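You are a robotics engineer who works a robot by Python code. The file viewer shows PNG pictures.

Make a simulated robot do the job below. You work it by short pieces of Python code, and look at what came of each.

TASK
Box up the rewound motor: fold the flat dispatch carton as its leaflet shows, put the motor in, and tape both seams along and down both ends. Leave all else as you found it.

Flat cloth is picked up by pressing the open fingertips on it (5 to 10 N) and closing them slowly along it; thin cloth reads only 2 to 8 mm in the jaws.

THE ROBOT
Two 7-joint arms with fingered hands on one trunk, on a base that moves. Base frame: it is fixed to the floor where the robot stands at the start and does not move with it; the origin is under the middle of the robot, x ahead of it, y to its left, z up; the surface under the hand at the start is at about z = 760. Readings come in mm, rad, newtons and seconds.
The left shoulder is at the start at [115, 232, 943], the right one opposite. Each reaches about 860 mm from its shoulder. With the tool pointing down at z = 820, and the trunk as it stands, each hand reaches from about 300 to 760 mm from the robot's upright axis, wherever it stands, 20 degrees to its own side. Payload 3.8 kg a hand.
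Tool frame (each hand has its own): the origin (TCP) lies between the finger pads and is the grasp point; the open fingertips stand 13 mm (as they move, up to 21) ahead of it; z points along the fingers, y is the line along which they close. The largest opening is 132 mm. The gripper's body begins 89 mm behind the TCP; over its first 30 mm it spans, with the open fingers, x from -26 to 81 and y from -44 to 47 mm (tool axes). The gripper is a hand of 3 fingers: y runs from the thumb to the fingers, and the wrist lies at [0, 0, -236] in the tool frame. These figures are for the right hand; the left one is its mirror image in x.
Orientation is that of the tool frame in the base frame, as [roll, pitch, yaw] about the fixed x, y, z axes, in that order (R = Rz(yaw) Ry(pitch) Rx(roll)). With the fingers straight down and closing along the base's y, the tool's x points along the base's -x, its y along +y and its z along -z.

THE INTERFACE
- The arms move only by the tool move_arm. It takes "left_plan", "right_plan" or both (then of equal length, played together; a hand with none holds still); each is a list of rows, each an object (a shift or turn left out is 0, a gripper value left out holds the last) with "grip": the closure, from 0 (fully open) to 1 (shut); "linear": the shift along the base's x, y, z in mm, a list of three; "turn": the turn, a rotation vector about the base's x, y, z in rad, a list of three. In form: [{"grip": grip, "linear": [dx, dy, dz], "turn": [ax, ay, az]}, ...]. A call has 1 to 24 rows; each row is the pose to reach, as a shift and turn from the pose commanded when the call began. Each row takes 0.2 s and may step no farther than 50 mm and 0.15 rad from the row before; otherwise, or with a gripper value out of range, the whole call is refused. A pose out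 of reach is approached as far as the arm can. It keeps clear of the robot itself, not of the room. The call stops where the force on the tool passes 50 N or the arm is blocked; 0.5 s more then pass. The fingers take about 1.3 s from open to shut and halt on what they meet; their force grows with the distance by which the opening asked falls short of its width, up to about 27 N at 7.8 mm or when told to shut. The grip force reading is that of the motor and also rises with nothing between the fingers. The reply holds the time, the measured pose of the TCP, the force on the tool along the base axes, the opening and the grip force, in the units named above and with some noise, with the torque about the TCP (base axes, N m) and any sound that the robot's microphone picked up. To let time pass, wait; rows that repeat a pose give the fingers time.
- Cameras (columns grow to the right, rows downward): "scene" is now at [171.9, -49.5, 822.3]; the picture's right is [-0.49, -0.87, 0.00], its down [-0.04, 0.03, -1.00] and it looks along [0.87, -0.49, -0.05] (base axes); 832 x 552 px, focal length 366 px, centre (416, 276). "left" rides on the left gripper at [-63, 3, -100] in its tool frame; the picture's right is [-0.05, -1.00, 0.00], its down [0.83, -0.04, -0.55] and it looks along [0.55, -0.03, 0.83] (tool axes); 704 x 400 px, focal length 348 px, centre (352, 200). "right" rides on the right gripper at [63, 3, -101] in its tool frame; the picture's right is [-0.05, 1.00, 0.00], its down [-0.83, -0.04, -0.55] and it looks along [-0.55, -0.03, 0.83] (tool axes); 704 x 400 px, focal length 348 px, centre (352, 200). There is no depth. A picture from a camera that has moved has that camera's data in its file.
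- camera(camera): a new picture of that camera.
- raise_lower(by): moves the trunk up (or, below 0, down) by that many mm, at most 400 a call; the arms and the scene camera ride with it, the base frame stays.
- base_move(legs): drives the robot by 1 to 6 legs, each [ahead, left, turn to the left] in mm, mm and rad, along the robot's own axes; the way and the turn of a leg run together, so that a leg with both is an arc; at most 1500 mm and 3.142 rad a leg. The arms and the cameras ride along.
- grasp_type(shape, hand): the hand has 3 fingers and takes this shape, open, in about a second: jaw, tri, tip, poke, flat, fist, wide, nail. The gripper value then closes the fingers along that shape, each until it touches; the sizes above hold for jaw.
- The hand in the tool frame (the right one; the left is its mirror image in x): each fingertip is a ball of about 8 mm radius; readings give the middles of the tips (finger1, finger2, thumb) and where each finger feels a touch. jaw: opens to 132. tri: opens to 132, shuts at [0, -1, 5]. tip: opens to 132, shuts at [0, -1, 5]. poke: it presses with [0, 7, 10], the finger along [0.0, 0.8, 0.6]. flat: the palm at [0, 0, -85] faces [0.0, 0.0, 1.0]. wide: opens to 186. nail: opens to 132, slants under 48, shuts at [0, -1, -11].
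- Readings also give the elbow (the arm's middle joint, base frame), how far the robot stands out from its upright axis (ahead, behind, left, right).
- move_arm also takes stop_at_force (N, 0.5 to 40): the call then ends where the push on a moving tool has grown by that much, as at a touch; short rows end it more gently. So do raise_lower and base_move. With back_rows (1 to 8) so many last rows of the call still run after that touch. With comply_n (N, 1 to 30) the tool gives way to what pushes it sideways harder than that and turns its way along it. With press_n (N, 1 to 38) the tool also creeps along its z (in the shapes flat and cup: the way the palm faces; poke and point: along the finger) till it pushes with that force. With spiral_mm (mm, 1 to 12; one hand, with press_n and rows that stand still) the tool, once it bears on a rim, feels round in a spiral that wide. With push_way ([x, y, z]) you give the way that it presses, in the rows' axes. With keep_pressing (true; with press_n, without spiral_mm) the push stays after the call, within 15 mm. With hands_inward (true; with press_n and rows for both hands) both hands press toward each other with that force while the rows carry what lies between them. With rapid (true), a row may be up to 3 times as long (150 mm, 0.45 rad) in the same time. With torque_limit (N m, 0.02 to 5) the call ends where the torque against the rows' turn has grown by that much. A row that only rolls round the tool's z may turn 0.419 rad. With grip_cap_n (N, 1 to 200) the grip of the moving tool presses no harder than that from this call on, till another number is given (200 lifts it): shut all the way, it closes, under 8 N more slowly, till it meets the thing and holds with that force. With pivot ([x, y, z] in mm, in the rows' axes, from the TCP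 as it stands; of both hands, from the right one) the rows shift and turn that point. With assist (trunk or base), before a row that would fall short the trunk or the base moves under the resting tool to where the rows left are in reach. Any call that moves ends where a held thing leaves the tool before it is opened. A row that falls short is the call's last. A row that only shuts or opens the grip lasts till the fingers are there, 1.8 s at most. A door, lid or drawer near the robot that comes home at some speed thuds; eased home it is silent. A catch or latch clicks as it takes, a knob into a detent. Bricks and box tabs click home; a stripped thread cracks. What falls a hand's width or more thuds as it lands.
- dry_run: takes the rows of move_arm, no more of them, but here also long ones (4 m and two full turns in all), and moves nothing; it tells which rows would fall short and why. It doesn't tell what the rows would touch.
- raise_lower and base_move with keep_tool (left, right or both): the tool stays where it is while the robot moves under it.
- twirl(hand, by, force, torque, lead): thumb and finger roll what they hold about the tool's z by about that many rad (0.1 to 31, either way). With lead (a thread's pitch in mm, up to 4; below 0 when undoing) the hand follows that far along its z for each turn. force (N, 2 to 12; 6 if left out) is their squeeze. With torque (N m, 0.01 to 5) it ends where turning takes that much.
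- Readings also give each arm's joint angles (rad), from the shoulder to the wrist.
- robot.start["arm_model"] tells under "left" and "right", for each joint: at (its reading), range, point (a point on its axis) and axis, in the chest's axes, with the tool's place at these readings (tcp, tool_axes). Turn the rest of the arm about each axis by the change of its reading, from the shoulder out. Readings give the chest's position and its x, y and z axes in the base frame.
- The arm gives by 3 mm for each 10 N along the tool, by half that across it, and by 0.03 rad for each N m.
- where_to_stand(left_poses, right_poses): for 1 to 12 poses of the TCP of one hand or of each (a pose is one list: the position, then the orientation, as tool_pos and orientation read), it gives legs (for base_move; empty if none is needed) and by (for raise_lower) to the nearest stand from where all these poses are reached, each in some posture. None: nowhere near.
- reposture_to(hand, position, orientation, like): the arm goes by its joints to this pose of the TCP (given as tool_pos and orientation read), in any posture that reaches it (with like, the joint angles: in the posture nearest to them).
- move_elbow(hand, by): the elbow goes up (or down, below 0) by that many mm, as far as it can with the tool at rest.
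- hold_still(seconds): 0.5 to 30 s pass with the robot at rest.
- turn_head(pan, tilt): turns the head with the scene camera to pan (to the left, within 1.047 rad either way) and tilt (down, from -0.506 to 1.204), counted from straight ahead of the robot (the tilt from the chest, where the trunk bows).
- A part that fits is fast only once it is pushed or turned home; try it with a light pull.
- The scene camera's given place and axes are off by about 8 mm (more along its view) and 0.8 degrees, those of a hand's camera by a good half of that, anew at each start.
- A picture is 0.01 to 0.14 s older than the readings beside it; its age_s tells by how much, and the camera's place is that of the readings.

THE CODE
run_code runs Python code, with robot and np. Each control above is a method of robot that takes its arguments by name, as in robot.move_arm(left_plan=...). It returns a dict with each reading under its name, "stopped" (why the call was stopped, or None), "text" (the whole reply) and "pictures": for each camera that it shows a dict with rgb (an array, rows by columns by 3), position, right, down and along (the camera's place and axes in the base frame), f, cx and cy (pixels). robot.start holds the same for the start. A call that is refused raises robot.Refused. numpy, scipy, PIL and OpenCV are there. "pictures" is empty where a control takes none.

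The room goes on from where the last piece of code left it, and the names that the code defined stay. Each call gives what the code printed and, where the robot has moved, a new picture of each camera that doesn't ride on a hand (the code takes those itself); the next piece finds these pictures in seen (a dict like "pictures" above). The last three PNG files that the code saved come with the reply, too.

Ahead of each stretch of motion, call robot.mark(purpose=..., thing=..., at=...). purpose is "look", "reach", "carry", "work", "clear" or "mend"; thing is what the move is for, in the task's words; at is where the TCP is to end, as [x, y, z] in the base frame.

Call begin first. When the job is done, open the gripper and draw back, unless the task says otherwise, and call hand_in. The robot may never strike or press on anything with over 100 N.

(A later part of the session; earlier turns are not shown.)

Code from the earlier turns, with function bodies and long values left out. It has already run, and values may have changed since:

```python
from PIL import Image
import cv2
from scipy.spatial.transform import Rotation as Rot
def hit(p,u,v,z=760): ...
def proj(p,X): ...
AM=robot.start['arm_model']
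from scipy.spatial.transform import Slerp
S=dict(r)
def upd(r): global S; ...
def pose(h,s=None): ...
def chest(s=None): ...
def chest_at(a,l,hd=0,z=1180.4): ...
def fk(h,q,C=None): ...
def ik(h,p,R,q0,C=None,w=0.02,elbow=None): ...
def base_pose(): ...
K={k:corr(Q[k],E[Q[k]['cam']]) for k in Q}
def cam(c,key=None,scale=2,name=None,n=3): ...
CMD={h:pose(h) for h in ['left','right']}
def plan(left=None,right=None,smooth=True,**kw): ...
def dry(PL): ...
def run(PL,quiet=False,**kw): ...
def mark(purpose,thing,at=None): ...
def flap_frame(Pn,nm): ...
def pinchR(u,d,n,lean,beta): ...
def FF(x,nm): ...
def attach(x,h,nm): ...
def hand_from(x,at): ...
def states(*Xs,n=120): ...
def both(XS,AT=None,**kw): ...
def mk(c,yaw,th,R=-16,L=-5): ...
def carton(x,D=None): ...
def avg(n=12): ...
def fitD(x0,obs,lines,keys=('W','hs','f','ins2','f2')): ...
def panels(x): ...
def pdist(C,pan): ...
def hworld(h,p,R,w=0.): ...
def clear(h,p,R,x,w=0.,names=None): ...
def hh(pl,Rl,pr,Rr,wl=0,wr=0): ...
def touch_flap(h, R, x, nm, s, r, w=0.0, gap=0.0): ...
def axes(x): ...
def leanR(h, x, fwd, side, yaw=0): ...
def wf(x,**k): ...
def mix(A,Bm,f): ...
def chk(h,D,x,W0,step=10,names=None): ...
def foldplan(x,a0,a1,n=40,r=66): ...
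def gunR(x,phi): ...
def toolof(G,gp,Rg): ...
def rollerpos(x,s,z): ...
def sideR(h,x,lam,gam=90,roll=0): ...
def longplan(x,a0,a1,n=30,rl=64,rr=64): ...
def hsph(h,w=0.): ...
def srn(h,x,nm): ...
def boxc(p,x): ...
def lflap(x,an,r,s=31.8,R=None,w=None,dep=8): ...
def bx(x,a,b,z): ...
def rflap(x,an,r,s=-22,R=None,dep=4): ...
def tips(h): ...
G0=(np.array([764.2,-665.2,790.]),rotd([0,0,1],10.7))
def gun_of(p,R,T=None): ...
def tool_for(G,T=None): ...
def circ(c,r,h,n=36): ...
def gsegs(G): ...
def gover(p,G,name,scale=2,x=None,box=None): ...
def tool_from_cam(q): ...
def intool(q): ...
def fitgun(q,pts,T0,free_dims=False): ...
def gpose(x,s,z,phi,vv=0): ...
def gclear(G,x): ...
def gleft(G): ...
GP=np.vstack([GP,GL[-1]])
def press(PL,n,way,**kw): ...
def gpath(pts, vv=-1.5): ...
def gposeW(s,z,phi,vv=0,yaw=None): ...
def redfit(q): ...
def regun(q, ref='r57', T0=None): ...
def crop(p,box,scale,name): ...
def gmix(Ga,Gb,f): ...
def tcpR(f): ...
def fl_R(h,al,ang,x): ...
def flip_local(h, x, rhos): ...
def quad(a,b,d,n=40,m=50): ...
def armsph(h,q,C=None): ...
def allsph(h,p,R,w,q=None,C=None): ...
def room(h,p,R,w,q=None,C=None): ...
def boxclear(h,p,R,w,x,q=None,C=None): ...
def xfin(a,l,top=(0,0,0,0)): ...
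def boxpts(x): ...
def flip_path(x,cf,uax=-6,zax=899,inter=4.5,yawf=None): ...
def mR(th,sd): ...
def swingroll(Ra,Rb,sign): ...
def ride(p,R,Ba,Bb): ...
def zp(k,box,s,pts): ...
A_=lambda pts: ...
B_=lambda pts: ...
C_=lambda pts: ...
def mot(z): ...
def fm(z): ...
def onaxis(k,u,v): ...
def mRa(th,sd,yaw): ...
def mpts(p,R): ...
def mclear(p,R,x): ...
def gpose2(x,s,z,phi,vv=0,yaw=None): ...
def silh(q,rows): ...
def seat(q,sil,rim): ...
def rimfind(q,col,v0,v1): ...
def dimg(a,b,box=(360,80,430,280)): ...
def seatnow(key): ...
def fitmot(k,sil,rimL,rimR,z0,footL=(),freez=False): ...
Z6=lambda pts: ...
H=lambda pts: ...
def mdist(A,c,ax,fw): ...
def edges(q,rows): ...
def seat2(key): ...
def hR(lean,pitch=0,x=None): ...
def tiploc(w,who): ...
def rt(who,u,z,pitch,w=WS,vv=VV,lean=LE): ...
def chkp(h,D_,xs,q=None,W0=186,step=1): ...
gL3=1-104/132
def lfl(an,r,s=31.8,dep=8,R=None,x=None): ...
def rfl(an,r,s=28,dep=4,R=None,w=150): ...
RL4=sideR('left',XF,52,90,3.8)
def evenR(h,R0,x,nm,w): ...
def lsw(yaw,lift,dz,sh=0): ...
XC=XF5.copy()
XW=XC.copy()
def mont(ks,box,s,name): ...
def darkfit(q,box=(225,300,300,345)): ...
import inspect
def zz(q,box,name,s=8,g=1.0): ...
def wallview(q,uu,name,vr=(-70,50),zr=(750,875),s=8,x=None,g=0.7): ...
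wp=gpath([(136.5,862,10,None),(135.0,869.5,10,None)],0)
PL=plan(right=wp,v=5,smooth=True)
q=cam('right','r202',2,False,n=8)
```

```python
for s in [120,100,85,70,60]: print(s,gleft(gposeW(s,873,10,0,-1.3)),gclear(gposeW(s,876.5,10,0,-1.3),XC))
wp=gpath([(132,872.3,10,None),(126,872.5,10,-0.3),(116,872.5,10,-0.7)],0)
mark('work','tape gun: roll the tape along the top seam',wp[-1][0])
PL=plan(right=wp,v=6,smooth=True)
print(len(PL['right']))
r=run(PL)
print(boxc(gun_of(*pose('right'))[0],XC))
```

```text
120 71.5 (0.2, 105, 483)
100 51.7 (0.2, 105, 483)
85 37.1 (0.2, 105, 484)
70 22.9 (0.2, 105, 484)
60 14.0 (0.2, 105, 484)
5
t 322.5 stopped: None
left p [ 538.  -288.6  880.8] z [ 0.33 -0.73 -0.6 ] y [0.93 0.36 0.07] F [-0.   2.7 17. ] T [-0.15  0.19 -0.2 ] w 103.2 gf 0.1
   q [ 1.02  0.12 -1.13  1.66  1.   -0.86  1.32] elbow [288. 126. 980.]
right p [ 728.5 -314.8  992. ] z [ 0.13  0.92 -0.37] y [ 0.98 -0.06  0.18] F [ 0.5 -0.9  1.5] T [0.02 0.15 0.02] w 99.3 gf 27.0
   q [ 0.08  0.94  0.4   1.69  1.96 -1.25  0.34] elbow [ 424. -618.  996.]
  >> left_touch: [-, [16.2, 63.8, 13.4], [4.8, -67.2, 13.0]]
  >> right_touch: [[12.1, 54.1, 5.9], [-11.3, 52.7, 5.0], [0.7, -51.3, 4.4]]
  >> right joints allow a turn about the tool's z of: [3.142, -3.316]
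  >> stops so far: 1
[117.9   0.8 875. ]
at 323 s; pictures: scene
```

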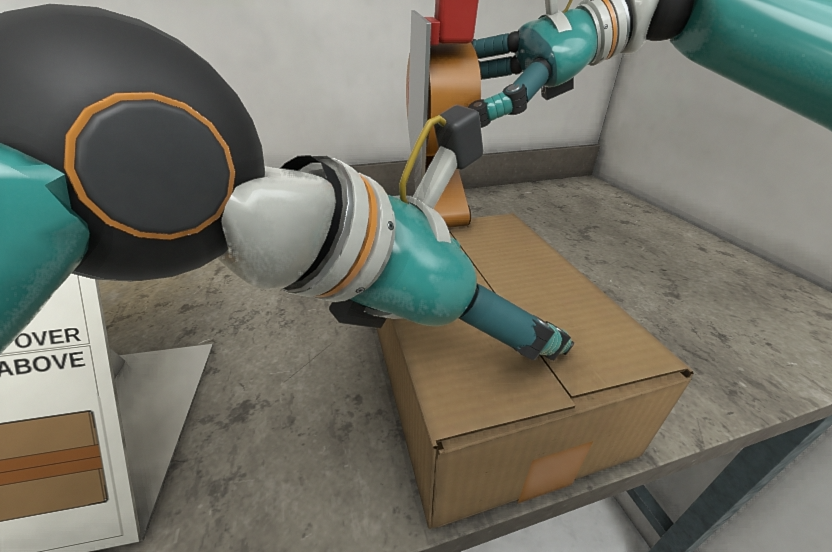

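```python
wp=gpath([(112,871.1,10,-0.9),(74,871.1,10,-1.3)],0)
mark('work','tape gun: roll the tape along the top seam',wp[-1][0])
PL=plan(right=wp,v=9,smooth=False)
print(len(PL['right']))
r=run(PL)
print(boxc(gun_of(*pose('right'))[0],XC))
q=cam('right','r203',2,'right.png');q2=cam('left','l203',2,'left.png')
```

```text
7
t 324.2 stopped: None
left p [ 538.1 -288.5  880.8] z [ 0.33 -0.73 -0.6 ] y [0.93 0.36 0.07] F [-0.9  2.2 17.4] T [-0.04  0.06 -0.03] w 103.5 gf 0.1
   q [ 1.02  0.12 -1.13  1.66  0.99 -0.86  1.33] elbow [288. 123. 978.]
right p [ 685.4 -314.7  992.1] z [ 0.13  0.92 -0.37] y [ 0.98 -0.07  0.17] F [0.2 0.2 4.4] T [-0.    0.18  0.  ] w 99.6 gf 26.9
   q [-0.05  0.91  0.47  1.86  1.95 -1.2   0.4 ] elbow [ 391. -634.  991.]
  >> left_touch: [-, [15.7, 63.7, 14.2], [4.9, -66.4, 13.0]]
  >> right_touch: [[12.3, 52.5, 4.7], [-10.4, 52.3, 5.5], [-0.1, -51.9, 4.5]]
  >> right joints allow a turn about the tool's z of: [3.142, -3.491]
  >> heard: rip
  >> stops so far: 1
[ 74.3   0.6 875.3]
at 324 s; pictures: scene, right.png, left.png
```

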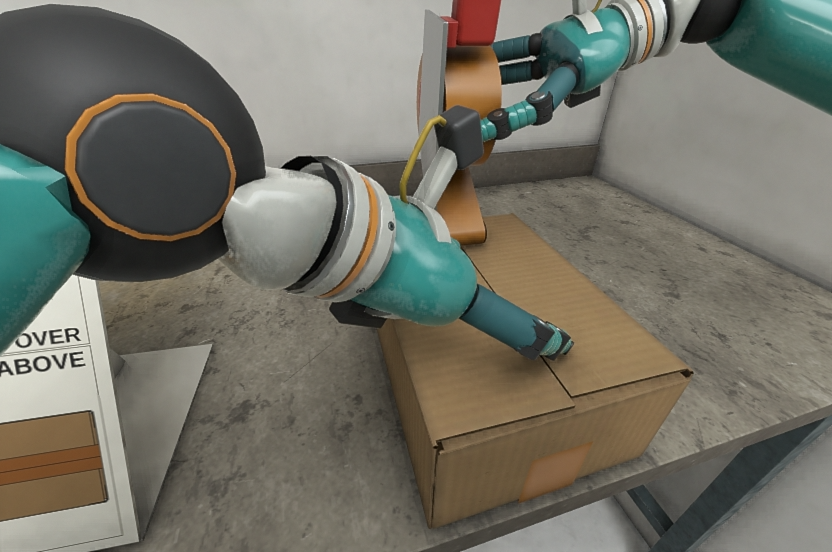

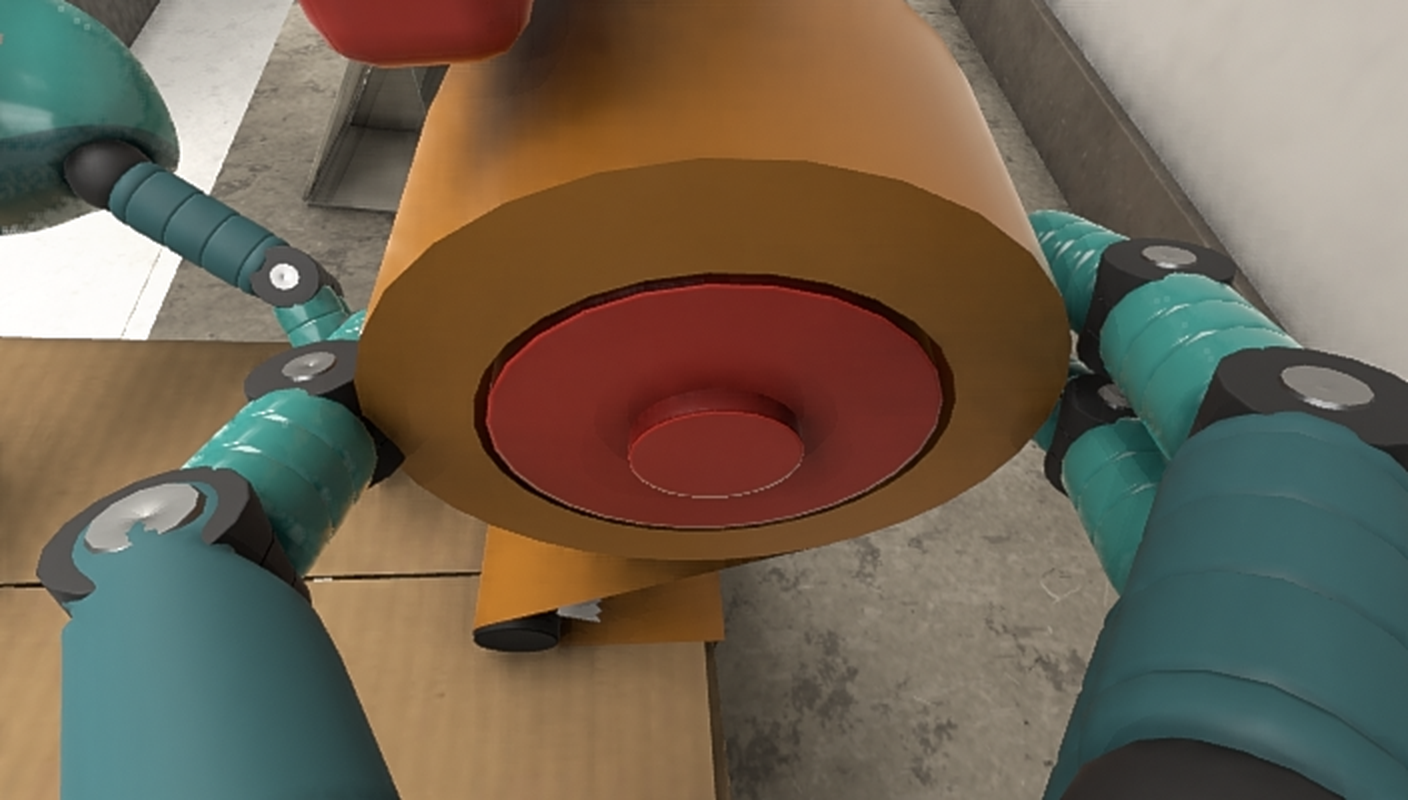

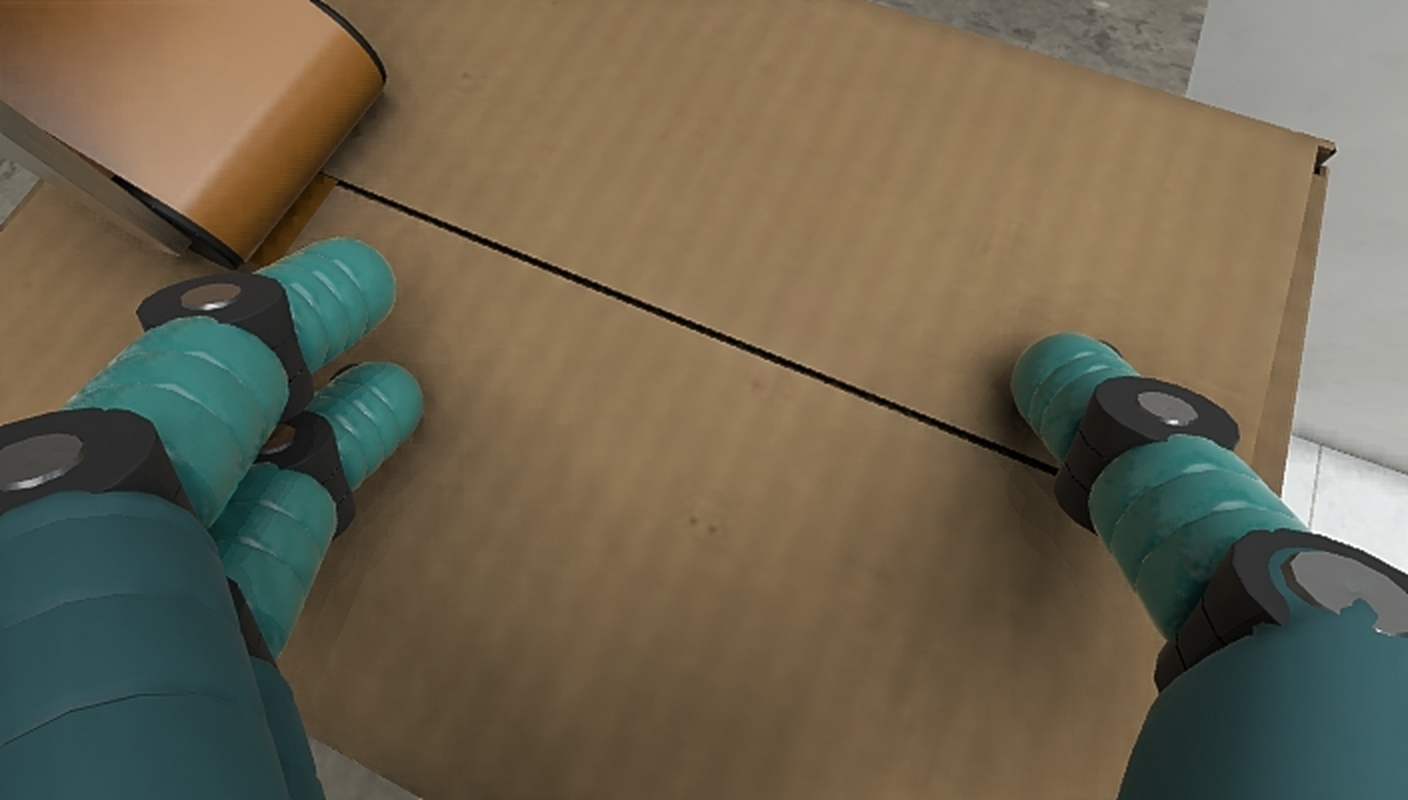

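```python
pl,Rl=pose('left');T_=np.array(tips('left'));print([boxc(t,XC) for t in T_]);tl=(T_-pl)@Rl;print(tl.round(1))
print(RL4.round(2))
t4=tl@RL4.T;print(t4.round(1))
# target: finger2 at u=25,v=64
u_,v_,k_=axes(XC)
tgt=bx(XC,25,64,T_[1][2]);p4=tgt-t4[1];print('p4',p4.round(1),[boxc(p4+t,XC) for t in t4])
q0=np.array(S['left_joint angles']);ql,e=ik('left',p4,RL4,q0);print(ql.round(2),e,room('left',p4,RL4,104,ql))
C_,r_=allsph('left',p4,RL4,104,ql)
def gl2(G,C_,r_):
    P=GP@G[1].T+G[0];return round(float((np.linalg.norm(P[:,None]-C_[None],axis=2)-r_[None]).min()),1)
qr=np.array(S['right_joint angles'])
for s,ph in [(74,10),(40,10),(0,10),(-40,10),(-70,10),(-100,10),(-40,22),(-70,22),(-100,22),(-70,40)]:
    G=gposeW(s,875,ph,0,-1.3);p,R=tool_for(G);q,e=ik('right',p,R,qr);print(s,ph,gl2(G,C_,r_),q.round(2),round(e,1))
print(np.array(AM['right']['range']).round(2).tolist())
```

```text
[array([ 28.6,  27.6, 891.3]), array([ 24.7,  41.5, 872. ]), array([-85.7, -11.2, 874.8])]
[[-12.   60.    5.4]
 [ 12.2  60.4   5.6]
 [ -0.5 -61.3   3.5]]
[[ 0.06  1.    0.04]
 [ 0.62 -0.01 -0.79]
 [-0.79  0.07 -0.61]]
[[ 59.4 -12.1  10.1]
 [ 61.2   2.7  -9. ]
 [-61.1  -2.6  -5.8]]
p4 [ 533.7 -243.8  881. ] [array([ 23.6,  49.2, 891.1]), array([ 25.,  64., 872.]), array([-97.1,  55.9, 875.2])]
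[ 1.15  0.19 -1.1   1.44  1.63 -0.99  0.61] 0.008172175243948764 {'stand': 54, 'bench': 103, 'wall': 554}
74 10 36.8 [-0.06  0.91  0.47  1.88  1.94 -1.19  0.41] 0.0
40 10 14.5 [-0.16  0.87  0.52  2.    1.93 -1.17  0.44] 0.0
0 10 14.5 [-0.26  0.82  0.57  2.14  1.91 -1.16  0.47] 0.0
-40 10 38.8 [-0.37  0.75  0.61  2.27  1.9  -1.15  0.49] 0.0
-70 10 23.7 [-0.44  0.7   0.64  2.36  1.9  -1.15  0.5 ] 0.0
-100 10 19.3 [-0.52  0.64  0.66  2.44  1.89 -1.15  0.49] 0.0
-40 22 42.5 [-0.44  0.63  0.66  2.4   1.84 -1.13  0.33] 0.0
-70 22 24.0 [-0.59  0.65  0.65  2.47  1.89 -1.02  0.27] 0.0
-100 22 19.0 [-1.12  1.19  0.59  2.48  2.72 -0.45 -0.58] 8.0
-70 40 23.7 [-1.09  1.08  0.46  2.48  2.83 -0.45 -1.11] 16.1
[[-1.15, 2.97], [-0.4, 2.57], [-2.57, 2.57], [0.03, 2.51], [-2.86, 2.86], [-2.01, 2.01], [-3.0, 3.0]]
at 324 s; pictures: none, as the robot has not moved
```

```python
p0,R0=CMD['left'];g108=gL3-4/132
Rm=Slerp([0,1],Rot.from_matrix([R0,RL4]))
wp=[(p0+[0,1,15],R0,g108),(0.5*(p0+p4)+[0,0,16],Rm(0.5).as_matrix(),g108),(p4+[0,-1,7],RL4,g108),(np.r_[p4[:2],874.3],RL4,g108)]
PL=plan(left=wp,v=16,w=0.08)
print(len(PL['left']));dry(PL)
mark('reach','carton: steady it on the left flap',p4)
r=run(PL)
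print([boxc(t,XC) for t in tips('left')])
```

```text
9
DRY 9 rows: every row is in reach
left fingertips at the last pose, as now bent (base frame): [[465.0, -448.0, 883.0], [471.0, -435.0, 864.0], [356.0, -397.0, 866.0]]
t 326.5 stopped: None
left p [ 532.6 -242.9  880.6] z [ 0.04 -0.8  -0.6 ] y [ 1.   -0.01  0.07] F [-0.2  0.7 13.6] T [-0.07  0.15  0.06] w 105.3 gf 0.0
   q [ 1.1   0.17 -1.05  1.43  1.59 -1.03  0.6 ] elbow [ 302.  139. 1004.]
right p [ 685.1 -314.7  992.1] z [ 0.14  0.92 -0.37] y [ 0.98 -0.08  0.17] F [ 0.6 -0.3  4.9] T [ 0.02  0.22 -0.03] w 99.6 gf 26.5
   q [-0.05  0.91  0.47  1.87  1.94 -1.2   0.4 ] elbow [ 388. -635.  991.]
  >> left_touch: [-, [15.8, 67.6, 13.1], [4.4, -70.6, 12.5]]
  >> right_touch: [[11.4, 53.0, 5.4], [-11.0, 53.4, 5.0], [-0.1, -52.5, 3.9]]
  >> left joints allow a turn about the tool's z of: [3.491, -2.443]
  >> stops so far: 1
[array([ 23.6,  50.1, 891.6]), array([ 25.6,  64.8, 872.8]), array([-99.5,  56.8, 874.2])]
at 326 s; pictures: scene
```

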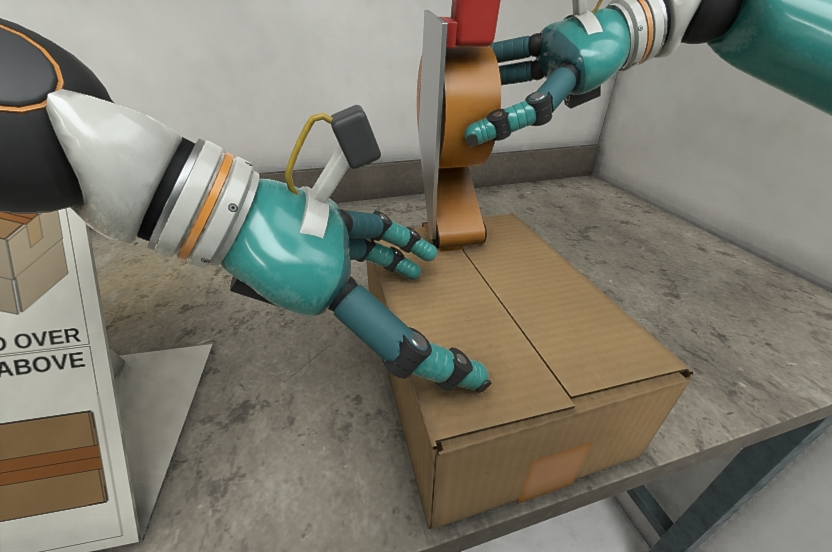

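```python
s_=cam('scene','s204',2,False)
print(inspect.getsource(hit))
for uv in [(570,397),(465,252)]:
    print(boxc(hit(s_,uv,864.5),XC))
print(base_pose(),chest()[0])
seq=[(-70,875,10),(-70,875,16),(-90,875,45),(-120,875,80),(-141,866,83),(-142,840,83),(-142,815,83),(-142,815,60),(-142,815,38)]
def test(a,l,hd,verbose=False,zc=1180.4):
    C=chest_at(a,l,hd,zc);ql,el=ik('left',*pose('left'),np.array(S['left_joint angles']),C)
    q=np.array(S['right_joint angles']);out=[]
    lim=np.array(AM['right']['range']);limL=np.array(AM['left']['range'])
    if verbose: print('left',ql.round(2),round(el,1),room('left',*pose('left'),105,ql,C))
    m=[]
    for s,z,ph in seq:
        G=gposeW(s,z,ph,0,-1.3);p,R=tool_for(G);q,e=ik('right',p,R,q,C)
        he=G[0]+G[1]@[-287,33,0];hb=Rot.from_euler('z',-hd).as_matrix()@(he-[a,l,0])
        mm=np.minimum(q-lim[:,0],lim[:,1]-q).min();m.append((e,mm))
        if verbose: print((s,z,ph),q.round(2),round(e,1),'handle',hb.round(),room('right',p,R,100,q,C),gclear(G,XC),gleft(G))
    q,e=ik('right',*tool_for(G0),q,C)
    if verbose: print('G0',q.round(2),round(e,1))
    m=np.array(m);return round(el,1),round(ql[3],2),m[:,0].max().round(1),m[:,1].min().round(2),round(e,1),q[3].round(2)
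print(test(-75,-170,0.4,True))
```

```text
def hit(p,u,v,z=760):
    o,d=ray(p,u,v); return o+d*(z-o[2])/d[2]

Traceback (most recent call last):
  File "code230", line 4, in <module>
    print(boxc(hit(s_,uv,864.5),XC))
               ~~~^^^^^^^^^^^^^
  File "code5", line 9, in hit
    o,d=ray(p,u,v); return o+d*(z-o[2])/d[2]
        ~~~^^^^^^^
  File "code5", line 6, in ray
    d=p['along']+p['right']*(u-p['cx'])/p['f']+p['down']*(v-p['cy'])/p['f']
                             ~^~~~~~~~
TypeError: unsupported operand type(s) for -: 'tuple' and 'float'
at 326 s; pictures: none, as the robot has not moved
```

```python
for uv in [(570,397),(465,252)]:
    print(boxc(hit(s_,*uv,864.5),XC))
print(base_pose(),chest()[0])
seq=[(-70,875,10),(-70,875,16),(-90,875,45),(-120,875,80),(-141,866,83),(-142,840,83),(-142,815,83),(-142,815,60),(-142,815,38)]
def test(a,l,hd,verbose=False,zc=1180.4):
    C=chest_at(a,l,hd,zc);ql,el=ik('left',*pose('left'),np.array(S['left_joint angles']),C)
    q=np.array(S['right_joint angles']);out=[]
    lim=np.array(AM['right']['range']);limL=np.array(AM['left']['range'])
    if verbose: print('left',ql.round(2),round(el,1),room('left',*pose('left'),105,ql,C))
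    m=[]
    for s,z,ph in seq:
        G=gposeW(s,z,ph,0,-1.3);p,R=tool_for(G);q,e=ik('right',p,R,q,C)
        he=G[0]+G[1]@[-287,33,0];hb=Rot.from_euler('z',-hd).as_matrix()@(he-[a,l,0])
        mm=np.minimum(q-lim[:,0],lim[:,1]-q).min();m.append((e,mm))
        if verbose: print((s,z,ph),q.round(2),round(e,1),'handle',hb.round(),room('right',p,R,100,q,C),gclear(G,XC),gleft(G))
    q,e=ik('right',*tool_for(G0),q,C)
    if verbose: print('G0',q.round(2),round(e,1))
    m=np.array(m);return round(el,1),round(ql[3],2),m[:,0].max().round(1),m[:,1].min().round(2),round(e,1),q[3].round(2)
print(test(-75,-170,0.4,True))
```

```text
[-123.    -0.2  864.5]
[ 58.8  -0.7 864.5]
(array([ 154.537, -186.99 ]), 0.506) [ 135.978 -195.302 1182.   ]
left [ 1.57 -0.2  -1.31  0.19  2.41 -0.97 -0.09] 50.8 {'stand': 56, 'bench': 103, 'wall': 555}
(-70, 875, 10) [ 0.39  0.97  0.18  1.44  1.96 -1.29  0.26] 0.0 handle [ 461. -339. 1163.] {'stand': 266, 'bench': 212, 'wall': 175} (0.0, 103, 487) 26.0
(-70, 875, 16) [ 0.31  0.95  0.23  1.54  1.94 -1.24  0.21] 0.0 handle [ 433. -326. 1160.] {'stand': 268, 'bench': 210, 'wall': 167} (0.0, 103, 488) 26.1
(-90, 875, 45) [-0.02  0.73  0.44  1.98  1.81 -1.07 -0.15] 0.0 handle [ 294. -264. 1101.] {'stand': 298, 'bench': 186, 'wall': 160} (0.0, 103, 489) 18.6
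(-120, 875, 80) [-0.27  0.29  0.51  2.15  1.87 -1.1  -1.03] 0.0 handle [ 178. -212.  957.] {'stand': 326, 'bench': 151, 'wall': 233} (0.0, 103, 491) 21.3
(-141, 866, 83) [-0.34  0.22  0.51  2.16  1.89 -1.13 -1.17] 0.0 handle [ 155. -201.  934.] {'stand': 333, 'bench': 153, 'wall': 248} (0.0, 94, 492) 33.4
(-142, 840, 83) [-0.34  0.19  0.49  2.09  1.9  -1.16 -1.26] 0.0 handle [ 155. -201.  908.] {'stand': 327, 'bench': 135, 'wall': 253} (0.0, 68, 492) 41.8
(-142, 815, 83) [-0.33  0.17  0.48  2.01  1.9  -1.18 -1.34] 0.0 handle [ 155. -201.  883.] {'stand': 322, 'bench': 119, 'wall': 253} (0.0, 43, 492) 57.1
(-142, 815, 60) [-0.26  0.38  0.47  2.1   1.78 -1.1  -0.67] 0.0 handle [ 199. -221.  987.] {'stand': 323, 'bench': 135, 'wall': 214} (0.0, 43, 491) 49.1
(-142, 815, 38) [-0.11  0.6   0.43  2.01  1.76 -1.13 -0.14] 0.0 handle [ 273. -254. 1061.] {'stand': 299, 'bench': 146, 'wall': 177} (0.0, 43, 490) 36.8
G0 [ 0.66  1.02  0.1   0.58  1.04 -1.17 -2.06] 0.0
(np.float64(50.8), np.float64(0.19), np.float64(0.0), np.float64(0.35), np.float64(0.0), np.float64(0.58))
at 326 s; pictures: none, as the robot has not moved
```

```python
print([ (k,S[k]) for k in S if 'stand' in k or 'out' in k])
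def test2(a,l,hd,zc=1180.4):
    C=chest_at(a,l,hd,zc);ql,el=ik('left',*pose('left'),np.array(S['left_joint angles']),C)
    if el>0.5 or ql[3]<0.4: return None
    q=np.array(S['right_joint angles']);lim=np.array(AM['right']['range']);m=[]
    for s,z,ph in [(-70,875,16),(-120,875,80),(-141,866,83),(-142,815,83),(-142,815,38)]:
        G=gposeW(s,z,ph,0,-1.3);p,R=tool_for(G);q,e=ik('right',p,R,q,C)
        P=GP@G[1].T+G[0];Pb=(P-[a,l,0])@Rot.from_euler('z',hd).as_matrix()
        tor=np.linalg.norm(np.maximum(np.abs(Pb[:,:2])-[110,150],0),axis=1).min()
        A,r=armsph('right',q,C);arm=(np.linalg.norm(P[:,None]-A[None],axis=2)-r[None]).min()
        m.append((e,np.minimum(q-lim[:,0],lim[:,1]-q).min(),tor,arm))
    q,e=ik('right',*tool_for(G0),q,C);m=np.array(m)
    return dict(ql4=ql[3].round(2),e=m[:,0].max().round(1),marg=m[:,1].min().round(2),tor=m[:,2].min().round(),arm=m[:,3].min().round(),eG=round(e,1),qG=q[3].round(2))
print('ref',test2(0,-170,0.4))
for hd in [0.15,0.3,0.4,0.5]:
  for a in [-60,-30,0,30]:
    for l in [-130,-170,-210]:
        t=test2(a,l,hd)
        if t and t['e']<1: print(a,l,hd,{k:float(v) for k,v in t.items()})
```

```text
[("left joints allow a turn about the tool's z of", [3.491, -2.443]), ('stands out', [468.0, 280.0, 308.0, 605.0])]
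ref None
-30 -130 0.15 {'ql4': 0.59, 'e': 0.0, 'marg': 0.42, 'tor': 48.0, 'arm': 154.0, 'eG': 3.5, 'qG': 0.18}
-30 -170 0.15 {'ql4': 0.71, 'e': 0.0, 'marg': 0.36, 'tor': 43.0, 'arm': 160.0, 'eG': 0.0, 'qG': 0.58}
-30 -210 0.15 {'ql4': 0.79, 'e': 0.0, 'marg': 0.32, 'tor': 47.0, 'arm': 160.0, 'eG': 0.0, 'qG': 0.78}
0 -130 0.15 {'ql4': 0.9, 'e': 0.0, 'marg': 0.35, 'tor': 24.0, 'arm': 149.0, 'eG': 0.0, 'qG': 0.69}
0 -170 0.15 {'ql4': 0.99, 'e': 0.0, 'marg': 0.29, 'tor': 14.0, 'arm': 160.0, 'eG': 0.0, 'qG': 0.88}
0 -210 0.15 {'ql4': 1.04, 'e': 0.0, 'marg': 0.25, 'tor': 18.0, 'arm': 160.0, 'eG': 0.0, 'qG': 1.02}
30 -130 0.15 {'ql4': 1.12, 'e': 0.0, 'marg': 0.29, 'tor': 17.0, 'arm': 138.0, 'eG': 0.0, 'qG': 0.93}
30 -170 0.15 {'ql4': 1.19, 'e': 0.0, 'marg': 0.23, 'tor': 0.0, 'arm': 156.0, 'eG': 0.0, 'qG': 1.08}
30 -210 0.15 {'ql4': 1.24, 'e': 0.0, 'marg': 0.19, 'tor': 0.0, 'arm': 160.0, 'eG': 0.0, 'qG': 1.2}
0 -130 0.3 {'ql4': 0.51, 'e': 0.0, 'marg': 0.3, 'tor': 38.0, 'arm': 138.0, 'eG': 0.0, 'qG': 0.91}
0 -170 0.3 {'ql4': 0.66, 'e': 0.0, 'marg': 0.23, 'tor': 0.0, 'arm': 157.0, 'eG': 0.0, 'qG': 1.07}
0 -210 0.3 {'ql4': 0.74, 'e': 0.0, 'marg': 0.19, 'tor': 0.0, 'arm': 160.0, 'eG': 0.0, 'qG': 1.19}
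30 -130 0.3 {'ql4': 0.87, 'e': 0.0, 'marg': 0.24, 'tor': 29.0, 'arm': 130.0, 'eG': 0.0, 'qG': 1.1}
30 -170 0.3 {'ql4': 0.95, 'e': 0.0, 'marg': 0.18, 'tor': 0.0, 'arm': 150.0, 'eG': 0.0, 'qG': 1.24}
30 -210 0.3 {'ql4': 1.01, 'e': 0.0, 'marg': 0.13, 'tor': 0.0, 'arm': 160.0, 'eG': 0.0, 'qG': 1.34}
30 -130 0.4 {'ql4': 0.64, 'e': 0.0, 'marg': 0.22, 'tor': 34.0, 'arm': 120.0, 'eG': 0.0, 'qG': 1.17}
30 -170 0.4 {'ql4': 0.75, 'e': 0.0, 'marg': 0.15, 'tor': 0.0, 'arm': 145.0, 'eG': 0.0, 'qG': 1.31}
30 -210 0.4 {'ql4': 0.82, 'e': 0.0, 'marg': 0.1, 'tor': 0.0, 'arm': 160.0, 'eG': 0.0, 'qG': 1.42}
30 -170 0.5 {'ql4': 0.44, 'e': 0.0, 'marg': 0.14, 'tor': 3.0, 'arm': 132.0, 'eG': 0.0, 'qG': 1.37}
30 -210 0.5 {'ql4': 0.56, 'e': 0.0, 'marg': 0.08, 'tor': 0.0, 'arm': 152.0, 'eG': 0.0, 'qG': 1.48}
at 326 s; pictures: none, as the robot has not moved
```

```python
for hd in [-0.1,0.0,0.08]:
  for a in [-95,-80,-65,-50]:
    for l in [-170,-210,-250,-290]:
        t=test2(a,l,hd)
        if t and t['e']<1:
            C=chest_at(a,l,hd);ql,el=ik('left',*pose('left'),np.array(S['left_joint angles']),C)
            print(a,l,hd,{k:float(v) for k,v in t.items()},room('left',*pose('left'),105,ql,C)['stand'],ql.round(2))
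```

```text
-95 -170 -0.1 {'ql4': 0.66, 'e': 0.0, 'marg': 0.66, 'tor': 140.0, 'arm': 160.0, 'eG': 70.1, 'qG': 0.19} 53 [ 1.22  0.35 -0.65  0.66  1.74 -1.12  0.2 ]
-95 -210 -0.1 {'ql4': 0.74, 'e': 0.0, 'marg': 0.66, 'tor': 136.0, 'arm': 160.0, 'eG': 60.9, 'qG': 0.19} 53 [ 1.16  0.42 -0.58  0.74  1.7  -1.18  0.2 ]
-95 -250 -0.1 {'ql4': 0.78, 'e': 0.0, 'marg': 0.64, 'tor': 132.0, 'arm': 160.0, 'eG': 53.1, 'qG': 0.19} 53 [ 1.09  0.45 -0.43  0.78  1.61 -1.28  0.18]
-95 -290 -0.1 {'ql4': 0.79, 'e': 0.0, 'marg': 0.64, 'tor': 128.0, 'arm': 160.0, 'eG': 47.0, 'qG': 0.19} 53 [ 1.07  0.51 -0.42  0.79  1.65 -1.32  0.14]
-80 -170 -0.1 {'ql4': 0.82, 'e': 0.0, 'marg': 0.65, 'tor': 125.0, 'arm': 160.0, 'eG': 59.7, 'qG': 0.19} 53 [ 1.15  0.39 -0.64  0.82  1.69 -1.11  0.29]
-80 -210 -0.1 {'ql4': 0.88, 'e': 0.0, 'marg': 0.62, 'tor': 121.0, 'arm': 160.0, 'eG': 50.3, 'qG': 0.19} 53 [ 1.08  0.43 -0.5   0.88  1.6  -1.2   0.28]
-80 -250 -0.1 {'ql4': 0.92, 'e': 0.0, 'marg': 0.59, 'tor': 117.0, 'arm': 160.0, 'eG': 42.5, 'qG': 0.19} 53 [ 1.03  0.48 -0.44  0.92  1.6  -1.26  0.25]
-80 -290 -0.1 {'ql4': 0.93, 'e': 0.0, 'marg': 0.59, 'tor': 113.0, 'arm': 160.0, 'eG': 36.2, 'qG': 0.19} 53 [ 1.    0.53 -0.39  0.93  1.61 -1.32  0.21]
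-65 -170 -0.1 {'ql4': 0.95, 'e': 0.0, 'marg': 0.61, 'tor': 110.0, 'arm': 160.0, 'eG': 49.5, 'qG': 0.19} 53 [ 1.09  0.41 -0.61  0.95  1.63 -1.11  0.37]
-65 -210 -0.1 {'ql4': 1.0, 'e': 0.0, 'marg': 0.57, 'tor': 106.0, 'arm': 160.0, 'eG': 39.9, 'qG': 0.19} 53 [ 1.03  0.45 -0.5   1.    1.58 -1.19  0.35]
-65 -250 -0.1 {'ql4': 1.03, 'e': 0.0, 'marg': 0.55, 'tor': 102.0, 'arm': 160.0, 'eG': 32.0, 'qG': 0.19} 53 [ 0.97  0.49 -0.42  1.03  1.57 -1.26  0.31]
-65 -290 -0.1 {'ql4': 1.04, 'e': 0.0, 'marg': 0.54, 'tor': 98.0, 'arm': 160.0, 'eG': 25.6, 'qG': 0.18} 53 [ 0.94  0.56 -0.39  1.04  1.61 -1.3   0.27]
-50 -170 -0.1 {'ql4': 1.06, 'e': 0.0, 'marg': 0.56, 'tor': 95.0, 'arm': 160.0, 'eG': 39.4, 'qG': 0.19} 53 [ 1.05  0.44 -0.63  1.06  1.61 -1.09  0.43]
-50 -210 -0.1 {'ql4': 1.11, 'e': 0.0, 'marg': 0.52, 'tor': 91.0, 'arm': 160.0, 'eG': 29.7, 'qG': 0.18} 53 [ 0.98  0.48 -0.52  1.11  1.58 -1.17  0.41]
-50 -250 -0.1 {'ql4': 1.14, 'e': 0.0, 'marg': 0.5, 'tor': 87.0, 'arm': 160.0, 'eG': 21.6, 'qG': 0.19} 53 [ 0.92  0.5  -0.39  1.14  1.53 -1.27  0.37]
-50 -290 -0.1 {'ql4': 1.15, 'e': 0.0, 'marg': 0.49, 'tor': 83.0, 'arm': 160.0, 'eG': 15.2, 'qG': 0.19} 53 [ 0.89  0.57 -0.38  1.15  1.59 -1.3   0.32]
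-95 -250 0.0 {'ql4': 0.44, 'e': 0.0, 'marg': 0.57, 'tor': 129.0, 'arm': 160.0, 'eG': 36.5, 'qG': 0.19} 53 [ 1.3   0.32 -0.64  0.44  1.81 -1.26 -0.01]
-95 -290 0.0 {'ql4': 0.47, 'e': 0.0, 'marg': 0.56, 'tor': 129.0, 'arm': 160.0, 'eG': 30.1, 'qG': 0.19} 53 [ 1.26  0.38 -0.57  0.47  1.76 -1.32 -0.03]
-80 -170 0.0 {'ql4': 0.52, 'e': 0.0, 'marg': 0.58, 'tor': 114.0, 'arm': 160.0, 'eG': 43.8, 'qG': 0.19} 53 [ 1.31  0.23 -0.75  0.52  1.83 -1.12  0.12]
-80 -210 0.0 {'ql4': 0.63, 'e': 0.0, 'marg': 0.54, 'tor': 114.0, 'arm': 160.0, 'eG': 34.2, 'qG': 0.19} 53 [ 1.25  0.32 -0.69  0.63  1.79 -1.17  0.13]
-80 -250 0.0 {'ql4': 0.68, 'e': 0.0, 'marg': 0.52, 'tor': 114.0, 'arm': 160.0, 'eG': 26.1, 'qG': 0.19} 53 [ 1.2   0.39 -0.65  0.68  1.78 -1.22  0.12]
-80 -290 0.0 {'ql4': 0.7, 'e': 0.0, 'marg': 0.51, 'tor': 114.0, 'arm': 160.0, 'eG': 19.6, 'qG': 0.19} 53 [ 1.16  0.44 -0.56  0.7   1.73 -1.29  0.09]
-65 -170 0.0 {'ql4': 0.73, 'e': 0.0, 'marg': 0.54, 'tor': 99.0, 'arm': 160.0, 'eG': 33.9, 'qG': 0.19} 53 [ 1.23  0.29 -0.74  0.73  1.76 -1.1   0.24]
-65 -210 0.0 {'ql4': 0.8, 'e': 0.0, 'marg': 0.5, 'tor': 99.0, 'arm': 160.0, 'eG': 24.1, 'qG': 0.19} 53 [ 1.18  0.36 -0.68  0.8   1.74 -1.15  0.23]
-65 -250 0.0 {'ql4': 0.84, 'e': 0.0, 'marg': 0.47, 'tor': 99.0, 'arm': 160.0, 'eG': 15.8, 'qG': 0.19} 53 [ 1.13  0.42 -0.6   0.84  1.7  -1.22  0.21]
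-65 -290 0.0 {'ql4': 0.85, 'e': 0.0, 'marg': 0.47, 'tor': 99.0, 'arm': 160.0, 'eG': 9.2, 'qG': 0.19} 53 [ 1.08  0.46 -0.51  0.85  1.67 -1.29  0.17]
-50 -170 0.0 {'ql4': 0.87, 'e': 0.0, 'marg': 0.49, 'tor': 84.0, 'arm': 160.0, 'eG': 24.1, 'qG': 0.19} 53 [ 1.16  0.32 -0.69  0.87  1.67 -1.1   0.33]
-50 -210 0.0 {'ql4': 0.93, 'e': 0.0, 'marg': 0.45, 'tor': 84.0, 'arm': 160.0, 'eG': 14.1, 'qG': 0.19} 53 [ 1.11  0.38 -0.63  0.93  1.66 -1.16  0.31]
-50 -250 0.0 {'ql4': 0.97, 'e': 0.0, 'marg': 0.43, 'tor': 84.0, 'arm': 160.0, 'eG': 5.7, 'qG': 0.19} 53 [ 1.06  0.43 -0.56  0.97  1.64 -1.22  0.28]
-50 -290 0.0 {'ql4': 0.98, 'e': 0.0, 'marg': 0.42, 'tor': 84.0, 'arm': 160.0, 'eG': 0.0, 'qG': 0.32} 53 [ 1.03  0.49 -0.51  0.98  1.65 -1.28  0.24]
-65 -170 0.08 {'ql4': 0.43, 'e': 0.0, 'marg': 0.49, 'tor': 87.0, 'arm': 160.0, 'eG': 22.3, 'qG': 0.19} 53 [ 1.36  0.13 -0.76  0.43  1.84 -1.14  0.07]
-65 -210 0.08 {'ql4': 0.57, 'e': 0.0, 'marg': 0.45, 'tor': 90.0, 'arm': 160.0, 'eG': 12.2, 'qG': 0.19} 53 [ 1.3   0.24 -0.76  0.57  1.84 -1.17  0.1 ]
-65 -250 0.08 {'ql4': 0.63, 'e': 0.0, 'marg': 0.42, 'tor': 94.0, 'arm': 160.0, 'eG': 3.6, 'qG': 0.19} 53 [ 1.25  0.31 -0.7   0.63  1.81 -1.22  0.09]
-65 -290 0.08 {'ql4': 0.65, 'e': 0.0, 'marg': 0.41, 'tor': 97.0, 'arm': 160.0, 'eG': 0.0, 'qG': 0.43} 53 [ 1.21  0.36 -0.62  0.65  1.76 -1.29  0.06]
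-50 -170 0.08 {'ql4': 0.67, 'e': 0.0, 'marg': 0.45, 'tor': 72.0, 'arm': 160.0, 'eG': 12.7, 'qG': 0.19} 53 [ 1.28  0.21 -0.79  0.67  1.79 -1.1   0.21]
-50 -210 0.08 {'ql4': 0.76, 'e': 0.0, 'marg': 0.41, 'tor': 76.0, 'arm': 160.0, 'eG': 2.4, 'qG': 0.19} 53 [ 1.22  0.29 -0.74  0.76  1.77 -1.14  0.21]
-50 -250 0.08 {'ql4': 0.8, 'e': 0.0, 'marg': 0.38, 'tor': 79.0, 'arm': 160.0, 'eG': 0.0, 'qG': 0.52} 53 [ 1.18  0.36 -0.7   0.8   1.77 -1.2   0.18]
-50 -290 0.08 {'ql4': 0.82, 'e': 0.0, 'marg': 0.37, 'tor': 82.0, 'arm': 160.0, 'eG': 0.0, 'qG': 0.67} 53 [ 1.15  0.41 -0.64  0.82  1.75 -1.26  0.15]
at 326 s; pictures: none, as the robot has not moved
```

```python
for B4 in [(-55,-265,0.08),(-58,-290,0.08)]:
    print(B4,test(*B4,True))
B4=(-55,-268,0.08)
q=np.array(S['right_joint angles']);ql=np.array(S['left_joint angles']);G=gposeW(-66,875,12,0,-1.3);p,R=tool_for(G)
for f in np.linspace(0,1,6):
    b=np.array([154.5,-187,0.506])*(1-f)+np.array(B4)*f;C=chest_at(*b)
    q,e=ik('right',p,R,q,C);ql,el=ik('left',*pose('left'),ql,C)
    print(b.round(2),q.round(2),round(e,1),fk('right',q,C)[2][3].round(),room('right',p,R,100,q,C)['wall'],'|',ql.round(2),round(el,1),room('left',*pose('left'),105,ql,C)['stand'])
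```

```text
left [ 1.19  0.37 -0.69  0.76  1.78 -1.22  0.14] 0.0 {'stand': 53, 'bench': 103, 'wall': 555}
(-70, 875, 10) [ 0.93  0.72 -0.45  1.28  1.92 -1.1   0.29] 0.0 handle [ 531.  -80. 1163.] {'stand': 266, 'bench': 212, 'wall': 121} (0.0, 103, 487) 26.0
(-70, 875, 16) [ 0.87  0.74 -0.43  1.41  1.89 -1.03  0.26] 0.0 handle [ 501.  -77. 1160.] {'stand': 268, 'bench': 210, 'wall': 108} (0.0, 103, 488) 26.1
(-90, 875, 45) [ 0.52  0.77 -0.32  1.9   1.65 -0.76  0.03] 0.0 handle [ 350.  -62. 1101.] {'stand': 298, 'bench': 186, 'wall': 69} (0.0, 103, 489) 18.6
(-120, 875, 80) [ 0.09  0.56 -0.23  2.1   1.69 -0.63 -0.88] 0.0 handle [223. -48. 957.] {'stand': 326, 'bench': 151, 'wall': 95} (0.0, 103, 491) 21.3
(-141, 866, 83) [ 0.    0.52 -0.23  2.12  1.73 -0.64 -1.04] 0.0 handle [199. -46. 934.] {'stand': 333, 'bench': 153, 'wall': 103} (0.0, 94, 492) 33.4
(-142, 840, 83) [-0.02  0.48 -0.23  2.05  1.78 -0.68 -1.17] 0.0 handle [198. -46. 908.] {'stand': 327, 'bench': 135, 'wall': 115} (0.0, 68, 492) 41.8
(-142, 815, 83) [-0.04  0.43 -0.23  1.98  1.83 -0.71 -1.28] 0.0 handle [198. -46. 883.] {'stand': 322, 'bench': 119, 'wall': 127} (0.0, 43, 492) 57.1
(-142, 815, 60) [ 0.14  0.56 -0.23  2.05  1.55 -0.74 -0.45] 0.0 handle [246. -51. 987.] {'stand': 323, 'bench': 135, 'wall': 99} (0.0, 43, 491) 49.1
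(-142, 815, 38) [ 0.36  0.63 -0.24  1.93  1.55 -0.88  0.05] 0.0 handle [ 327.  -59. 1061.] {'stand': 299, 'bench': 146, 'wall': 91} (0.0, 43, 490) 36.8
G0 [ 1.12  0.72 -0.65  0.51  1.22 -1.03 -1.83] 0.0
(-55, -265, 0.08) (np.float64(0.0), np.float64(0.76), np.float64(0.0), np.float64(0.39), np.float64(0.0), np.float64(0.51))
left [ 1.18  0.39 -0.65  0.73  1.78 -1.27  0.1 ] 0.0 {'stand': 53, 'bench': 103, 'wall': 555}
(-70, 875, 10) [ 0.95  0.66 -0.44  1.27  1.86 -1.09  0.33] 0.0 handle [ 536.  -56. 1163.] {'stand': 266, 'bench': 212, 'wall': 115} (0.0, 103, 487) 26.0
(-70, 875, 16) [ 0.89  0.68 -0.43  1.39  1.82 -1.02  0.3 ] 0.0 handle [ 506.  -52. 1160.] {'stand': 268, 'bench': 210, 'wall': 102} (0.0, 103, 488) 26.1
(-90, 875, 45) [ 0.56  0.72 -0.35  1.89  1.56 -0.75  0.09] 0.0 handle [ 355.  -37. 1101.] {'stand': 298, 'bench': 186, 'wall': 61} (0.0, 103, 489) 18.6
(-120, 875, 80) [ 0.14  0.56 -0.32  2.1   1.61 -0.56 -0.81] 0.0 handle [228. -24. 957.] {'stand': 326, 'bench': 151, 'wall': 75} (0.0, 103, 491) 21.3
(-141, 866, 83) [ 0.05  0.53 -0.32  2.12  1.65 -0.56 -0.98] 0.0 handle [204. -21. 934.] {'stand': 333, 'bench': 153, 'wall': 80} (0.0, 94, 492) 33.4
(-142, 840, 83) [ 0.02  0.48 -0.32  2.05  1.73 -0.6  -1.12] 0.0 handle [203. -21. 908.] {'stand': 327, 'bench': 135, 'wall': 93} (0.0, 68, 492) 41.8
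(-142, 815, 83) [ 0.01  0.43 -0.31  1.97  1.78 -0.64 -1.25] 0.0 handle [203. -21. 883.] {'stand': 322, 'bench': 119, 'wall': 105} (0.0, 43, 492) 57.1
(-142, 815, 60) [ 0.17  0.51 -0.28  2.04  1.46 -0.72 -0.39] 0.0 handle [251. -26. 987.] {'stand': 323, 'bench': 135, 'wall': 89} (0.0, 43, 491) 49.1
(-142, 815, 38) [ 0.39  0.57 -0.27  1.92  1.46 -0.89  0.1 ] 0.0 handle [ 332.  -34. 1061.] {'stand': 299, 'bench': 146, 'wall': 86} (0.0, 43, 490) 36.8
G0 [ 1.11  0.69 -0.59  0.56  1.13 -1.06 -1.76] 0.0
(-58, -290, 0.08) (np.float64(0.0), np.float64(0.73), np.float64(0.0), np.float64(0.39), np.float64(0.0), np.float64(0.56))
[ 154.5  -187.      0.51] [-0.45  0.68  0.65  2.38  1.89 -1.15  0.48] 0.0 [ 253. -652.  977.] 113 | [ 1.1   0.19 -1.05  1.46  1.58 -1.02  0.62] 0.0 53
[ 112.6  -203.2     0.42] [-0.17  0.8   0.45  2.24  1.81 -1.13  0.54] 0.0 [ 263. -664.  967.] 101 | [ 1.11  0.23 -0.98  1.35  1.64 -1.05  0.53] 0.0 53
[  70.7  -219.4     0.34] [ 0.11  0.85  0.23  2.06  1.77 -1.12  0.55] 0.0 [ 265. -668.  968.] 97 | [ 1.13  0.27 -0.92  1.24  1.69 -1.07  0.45] 0.0 53
[  28.8  -235.6     0.25] [ 0.39  0.8   0.04  1.86  1.73 -1.16  0.52] 0.0 [ 259. -657.  968.] 108 | [ 1.14  0.32 -0.85  1.1   1.74 -1.11  0.36] 0.0 53
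[ -13.1  -251.8     0.17] [ 0.64  0.71 -0.12  1.61  1.71 -1.19  0.44] 0.0 [ 246. -641.  980.] 124 | [ 1.17  0.36 -0.8   0.95  1.79 -1.15  0.25] 0.0 53
[ -55.   -268.      0.08] [ 0.88  0.59 -0.24  1.3   1.71 -1.22  0.32] 0.0 [ 230. -621. 1005.] 144 | [ 1.2   0.39 -0.74  0.76  1.84 -1.2   0.14] 0.0 53
at 326 s; pictures: none, as the robot has not moved
```

```python
wp=gpath([(-66,871.1,11,-1.3)],0)
mark('work','tape gun: roll the tape along the top seam',wp[-1][0])
PL=plan(right=wp,v=11,smooth=False)
print(len(PL['right']));dry(PL)
r=run(PL)
print(boxc(gun_of(*pose('right'))[0],XC))
q=cam('right','r205',2,'right.png');q2=cam('left','l205',2,'left.png')
```

```text
15
DRY 15 rows: every row is in reach
right fingertips at the last pose, as now bent (base frame): [[452.0, -498.0, 1011.0], [452.0, -508.0, 989.0], [349.0, -454.0, 977.0]]
t 329.8 stopped: None
left p [ 532.4 -242.7  880.8] z [ 0.03 -0.8  -0.6 ] y [ 1.   -0.01  0.07] F [-0.9 -0.  14.4] T [-0.1   0.23 -0.02] w 107.6 gf 0.1
   q [ 1.1   0.17 -1.05  1.43  1.6  -1.03  0.6 ] elbow [ 302.  140. 1004.]
right p [ 543.9 -311.   991.9] z [ 0.15  0.92 -0.37] y [ 0.98 -0.08  0.19] F [ 1.5 -0.1  3.1] T [0.04 0.17 0.  ] w 99.6 gf 26.9
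   q [-0.44  0.72  0.63  2.35  1.9  -1.12  0.48] elbow [ 257. -655.  984.]
  >> left_touch: [-, [15.9, 66.7, 13.1], [4.9, -70.7, 13.2]]
  >> right_touch: [[11.9, 52.5, 5.2], [-10.5, 53.2, 4.8], [-0.5, -53.5, 5.0]]
  >> right joints allow a turn about the tool's z of: [3.316, -3.491]
  >> heard: rip, rip
  >> stops so far: 1
[-65.    0.6 874.3]
at 330 s; pictures: scene, right.png, left.png
```

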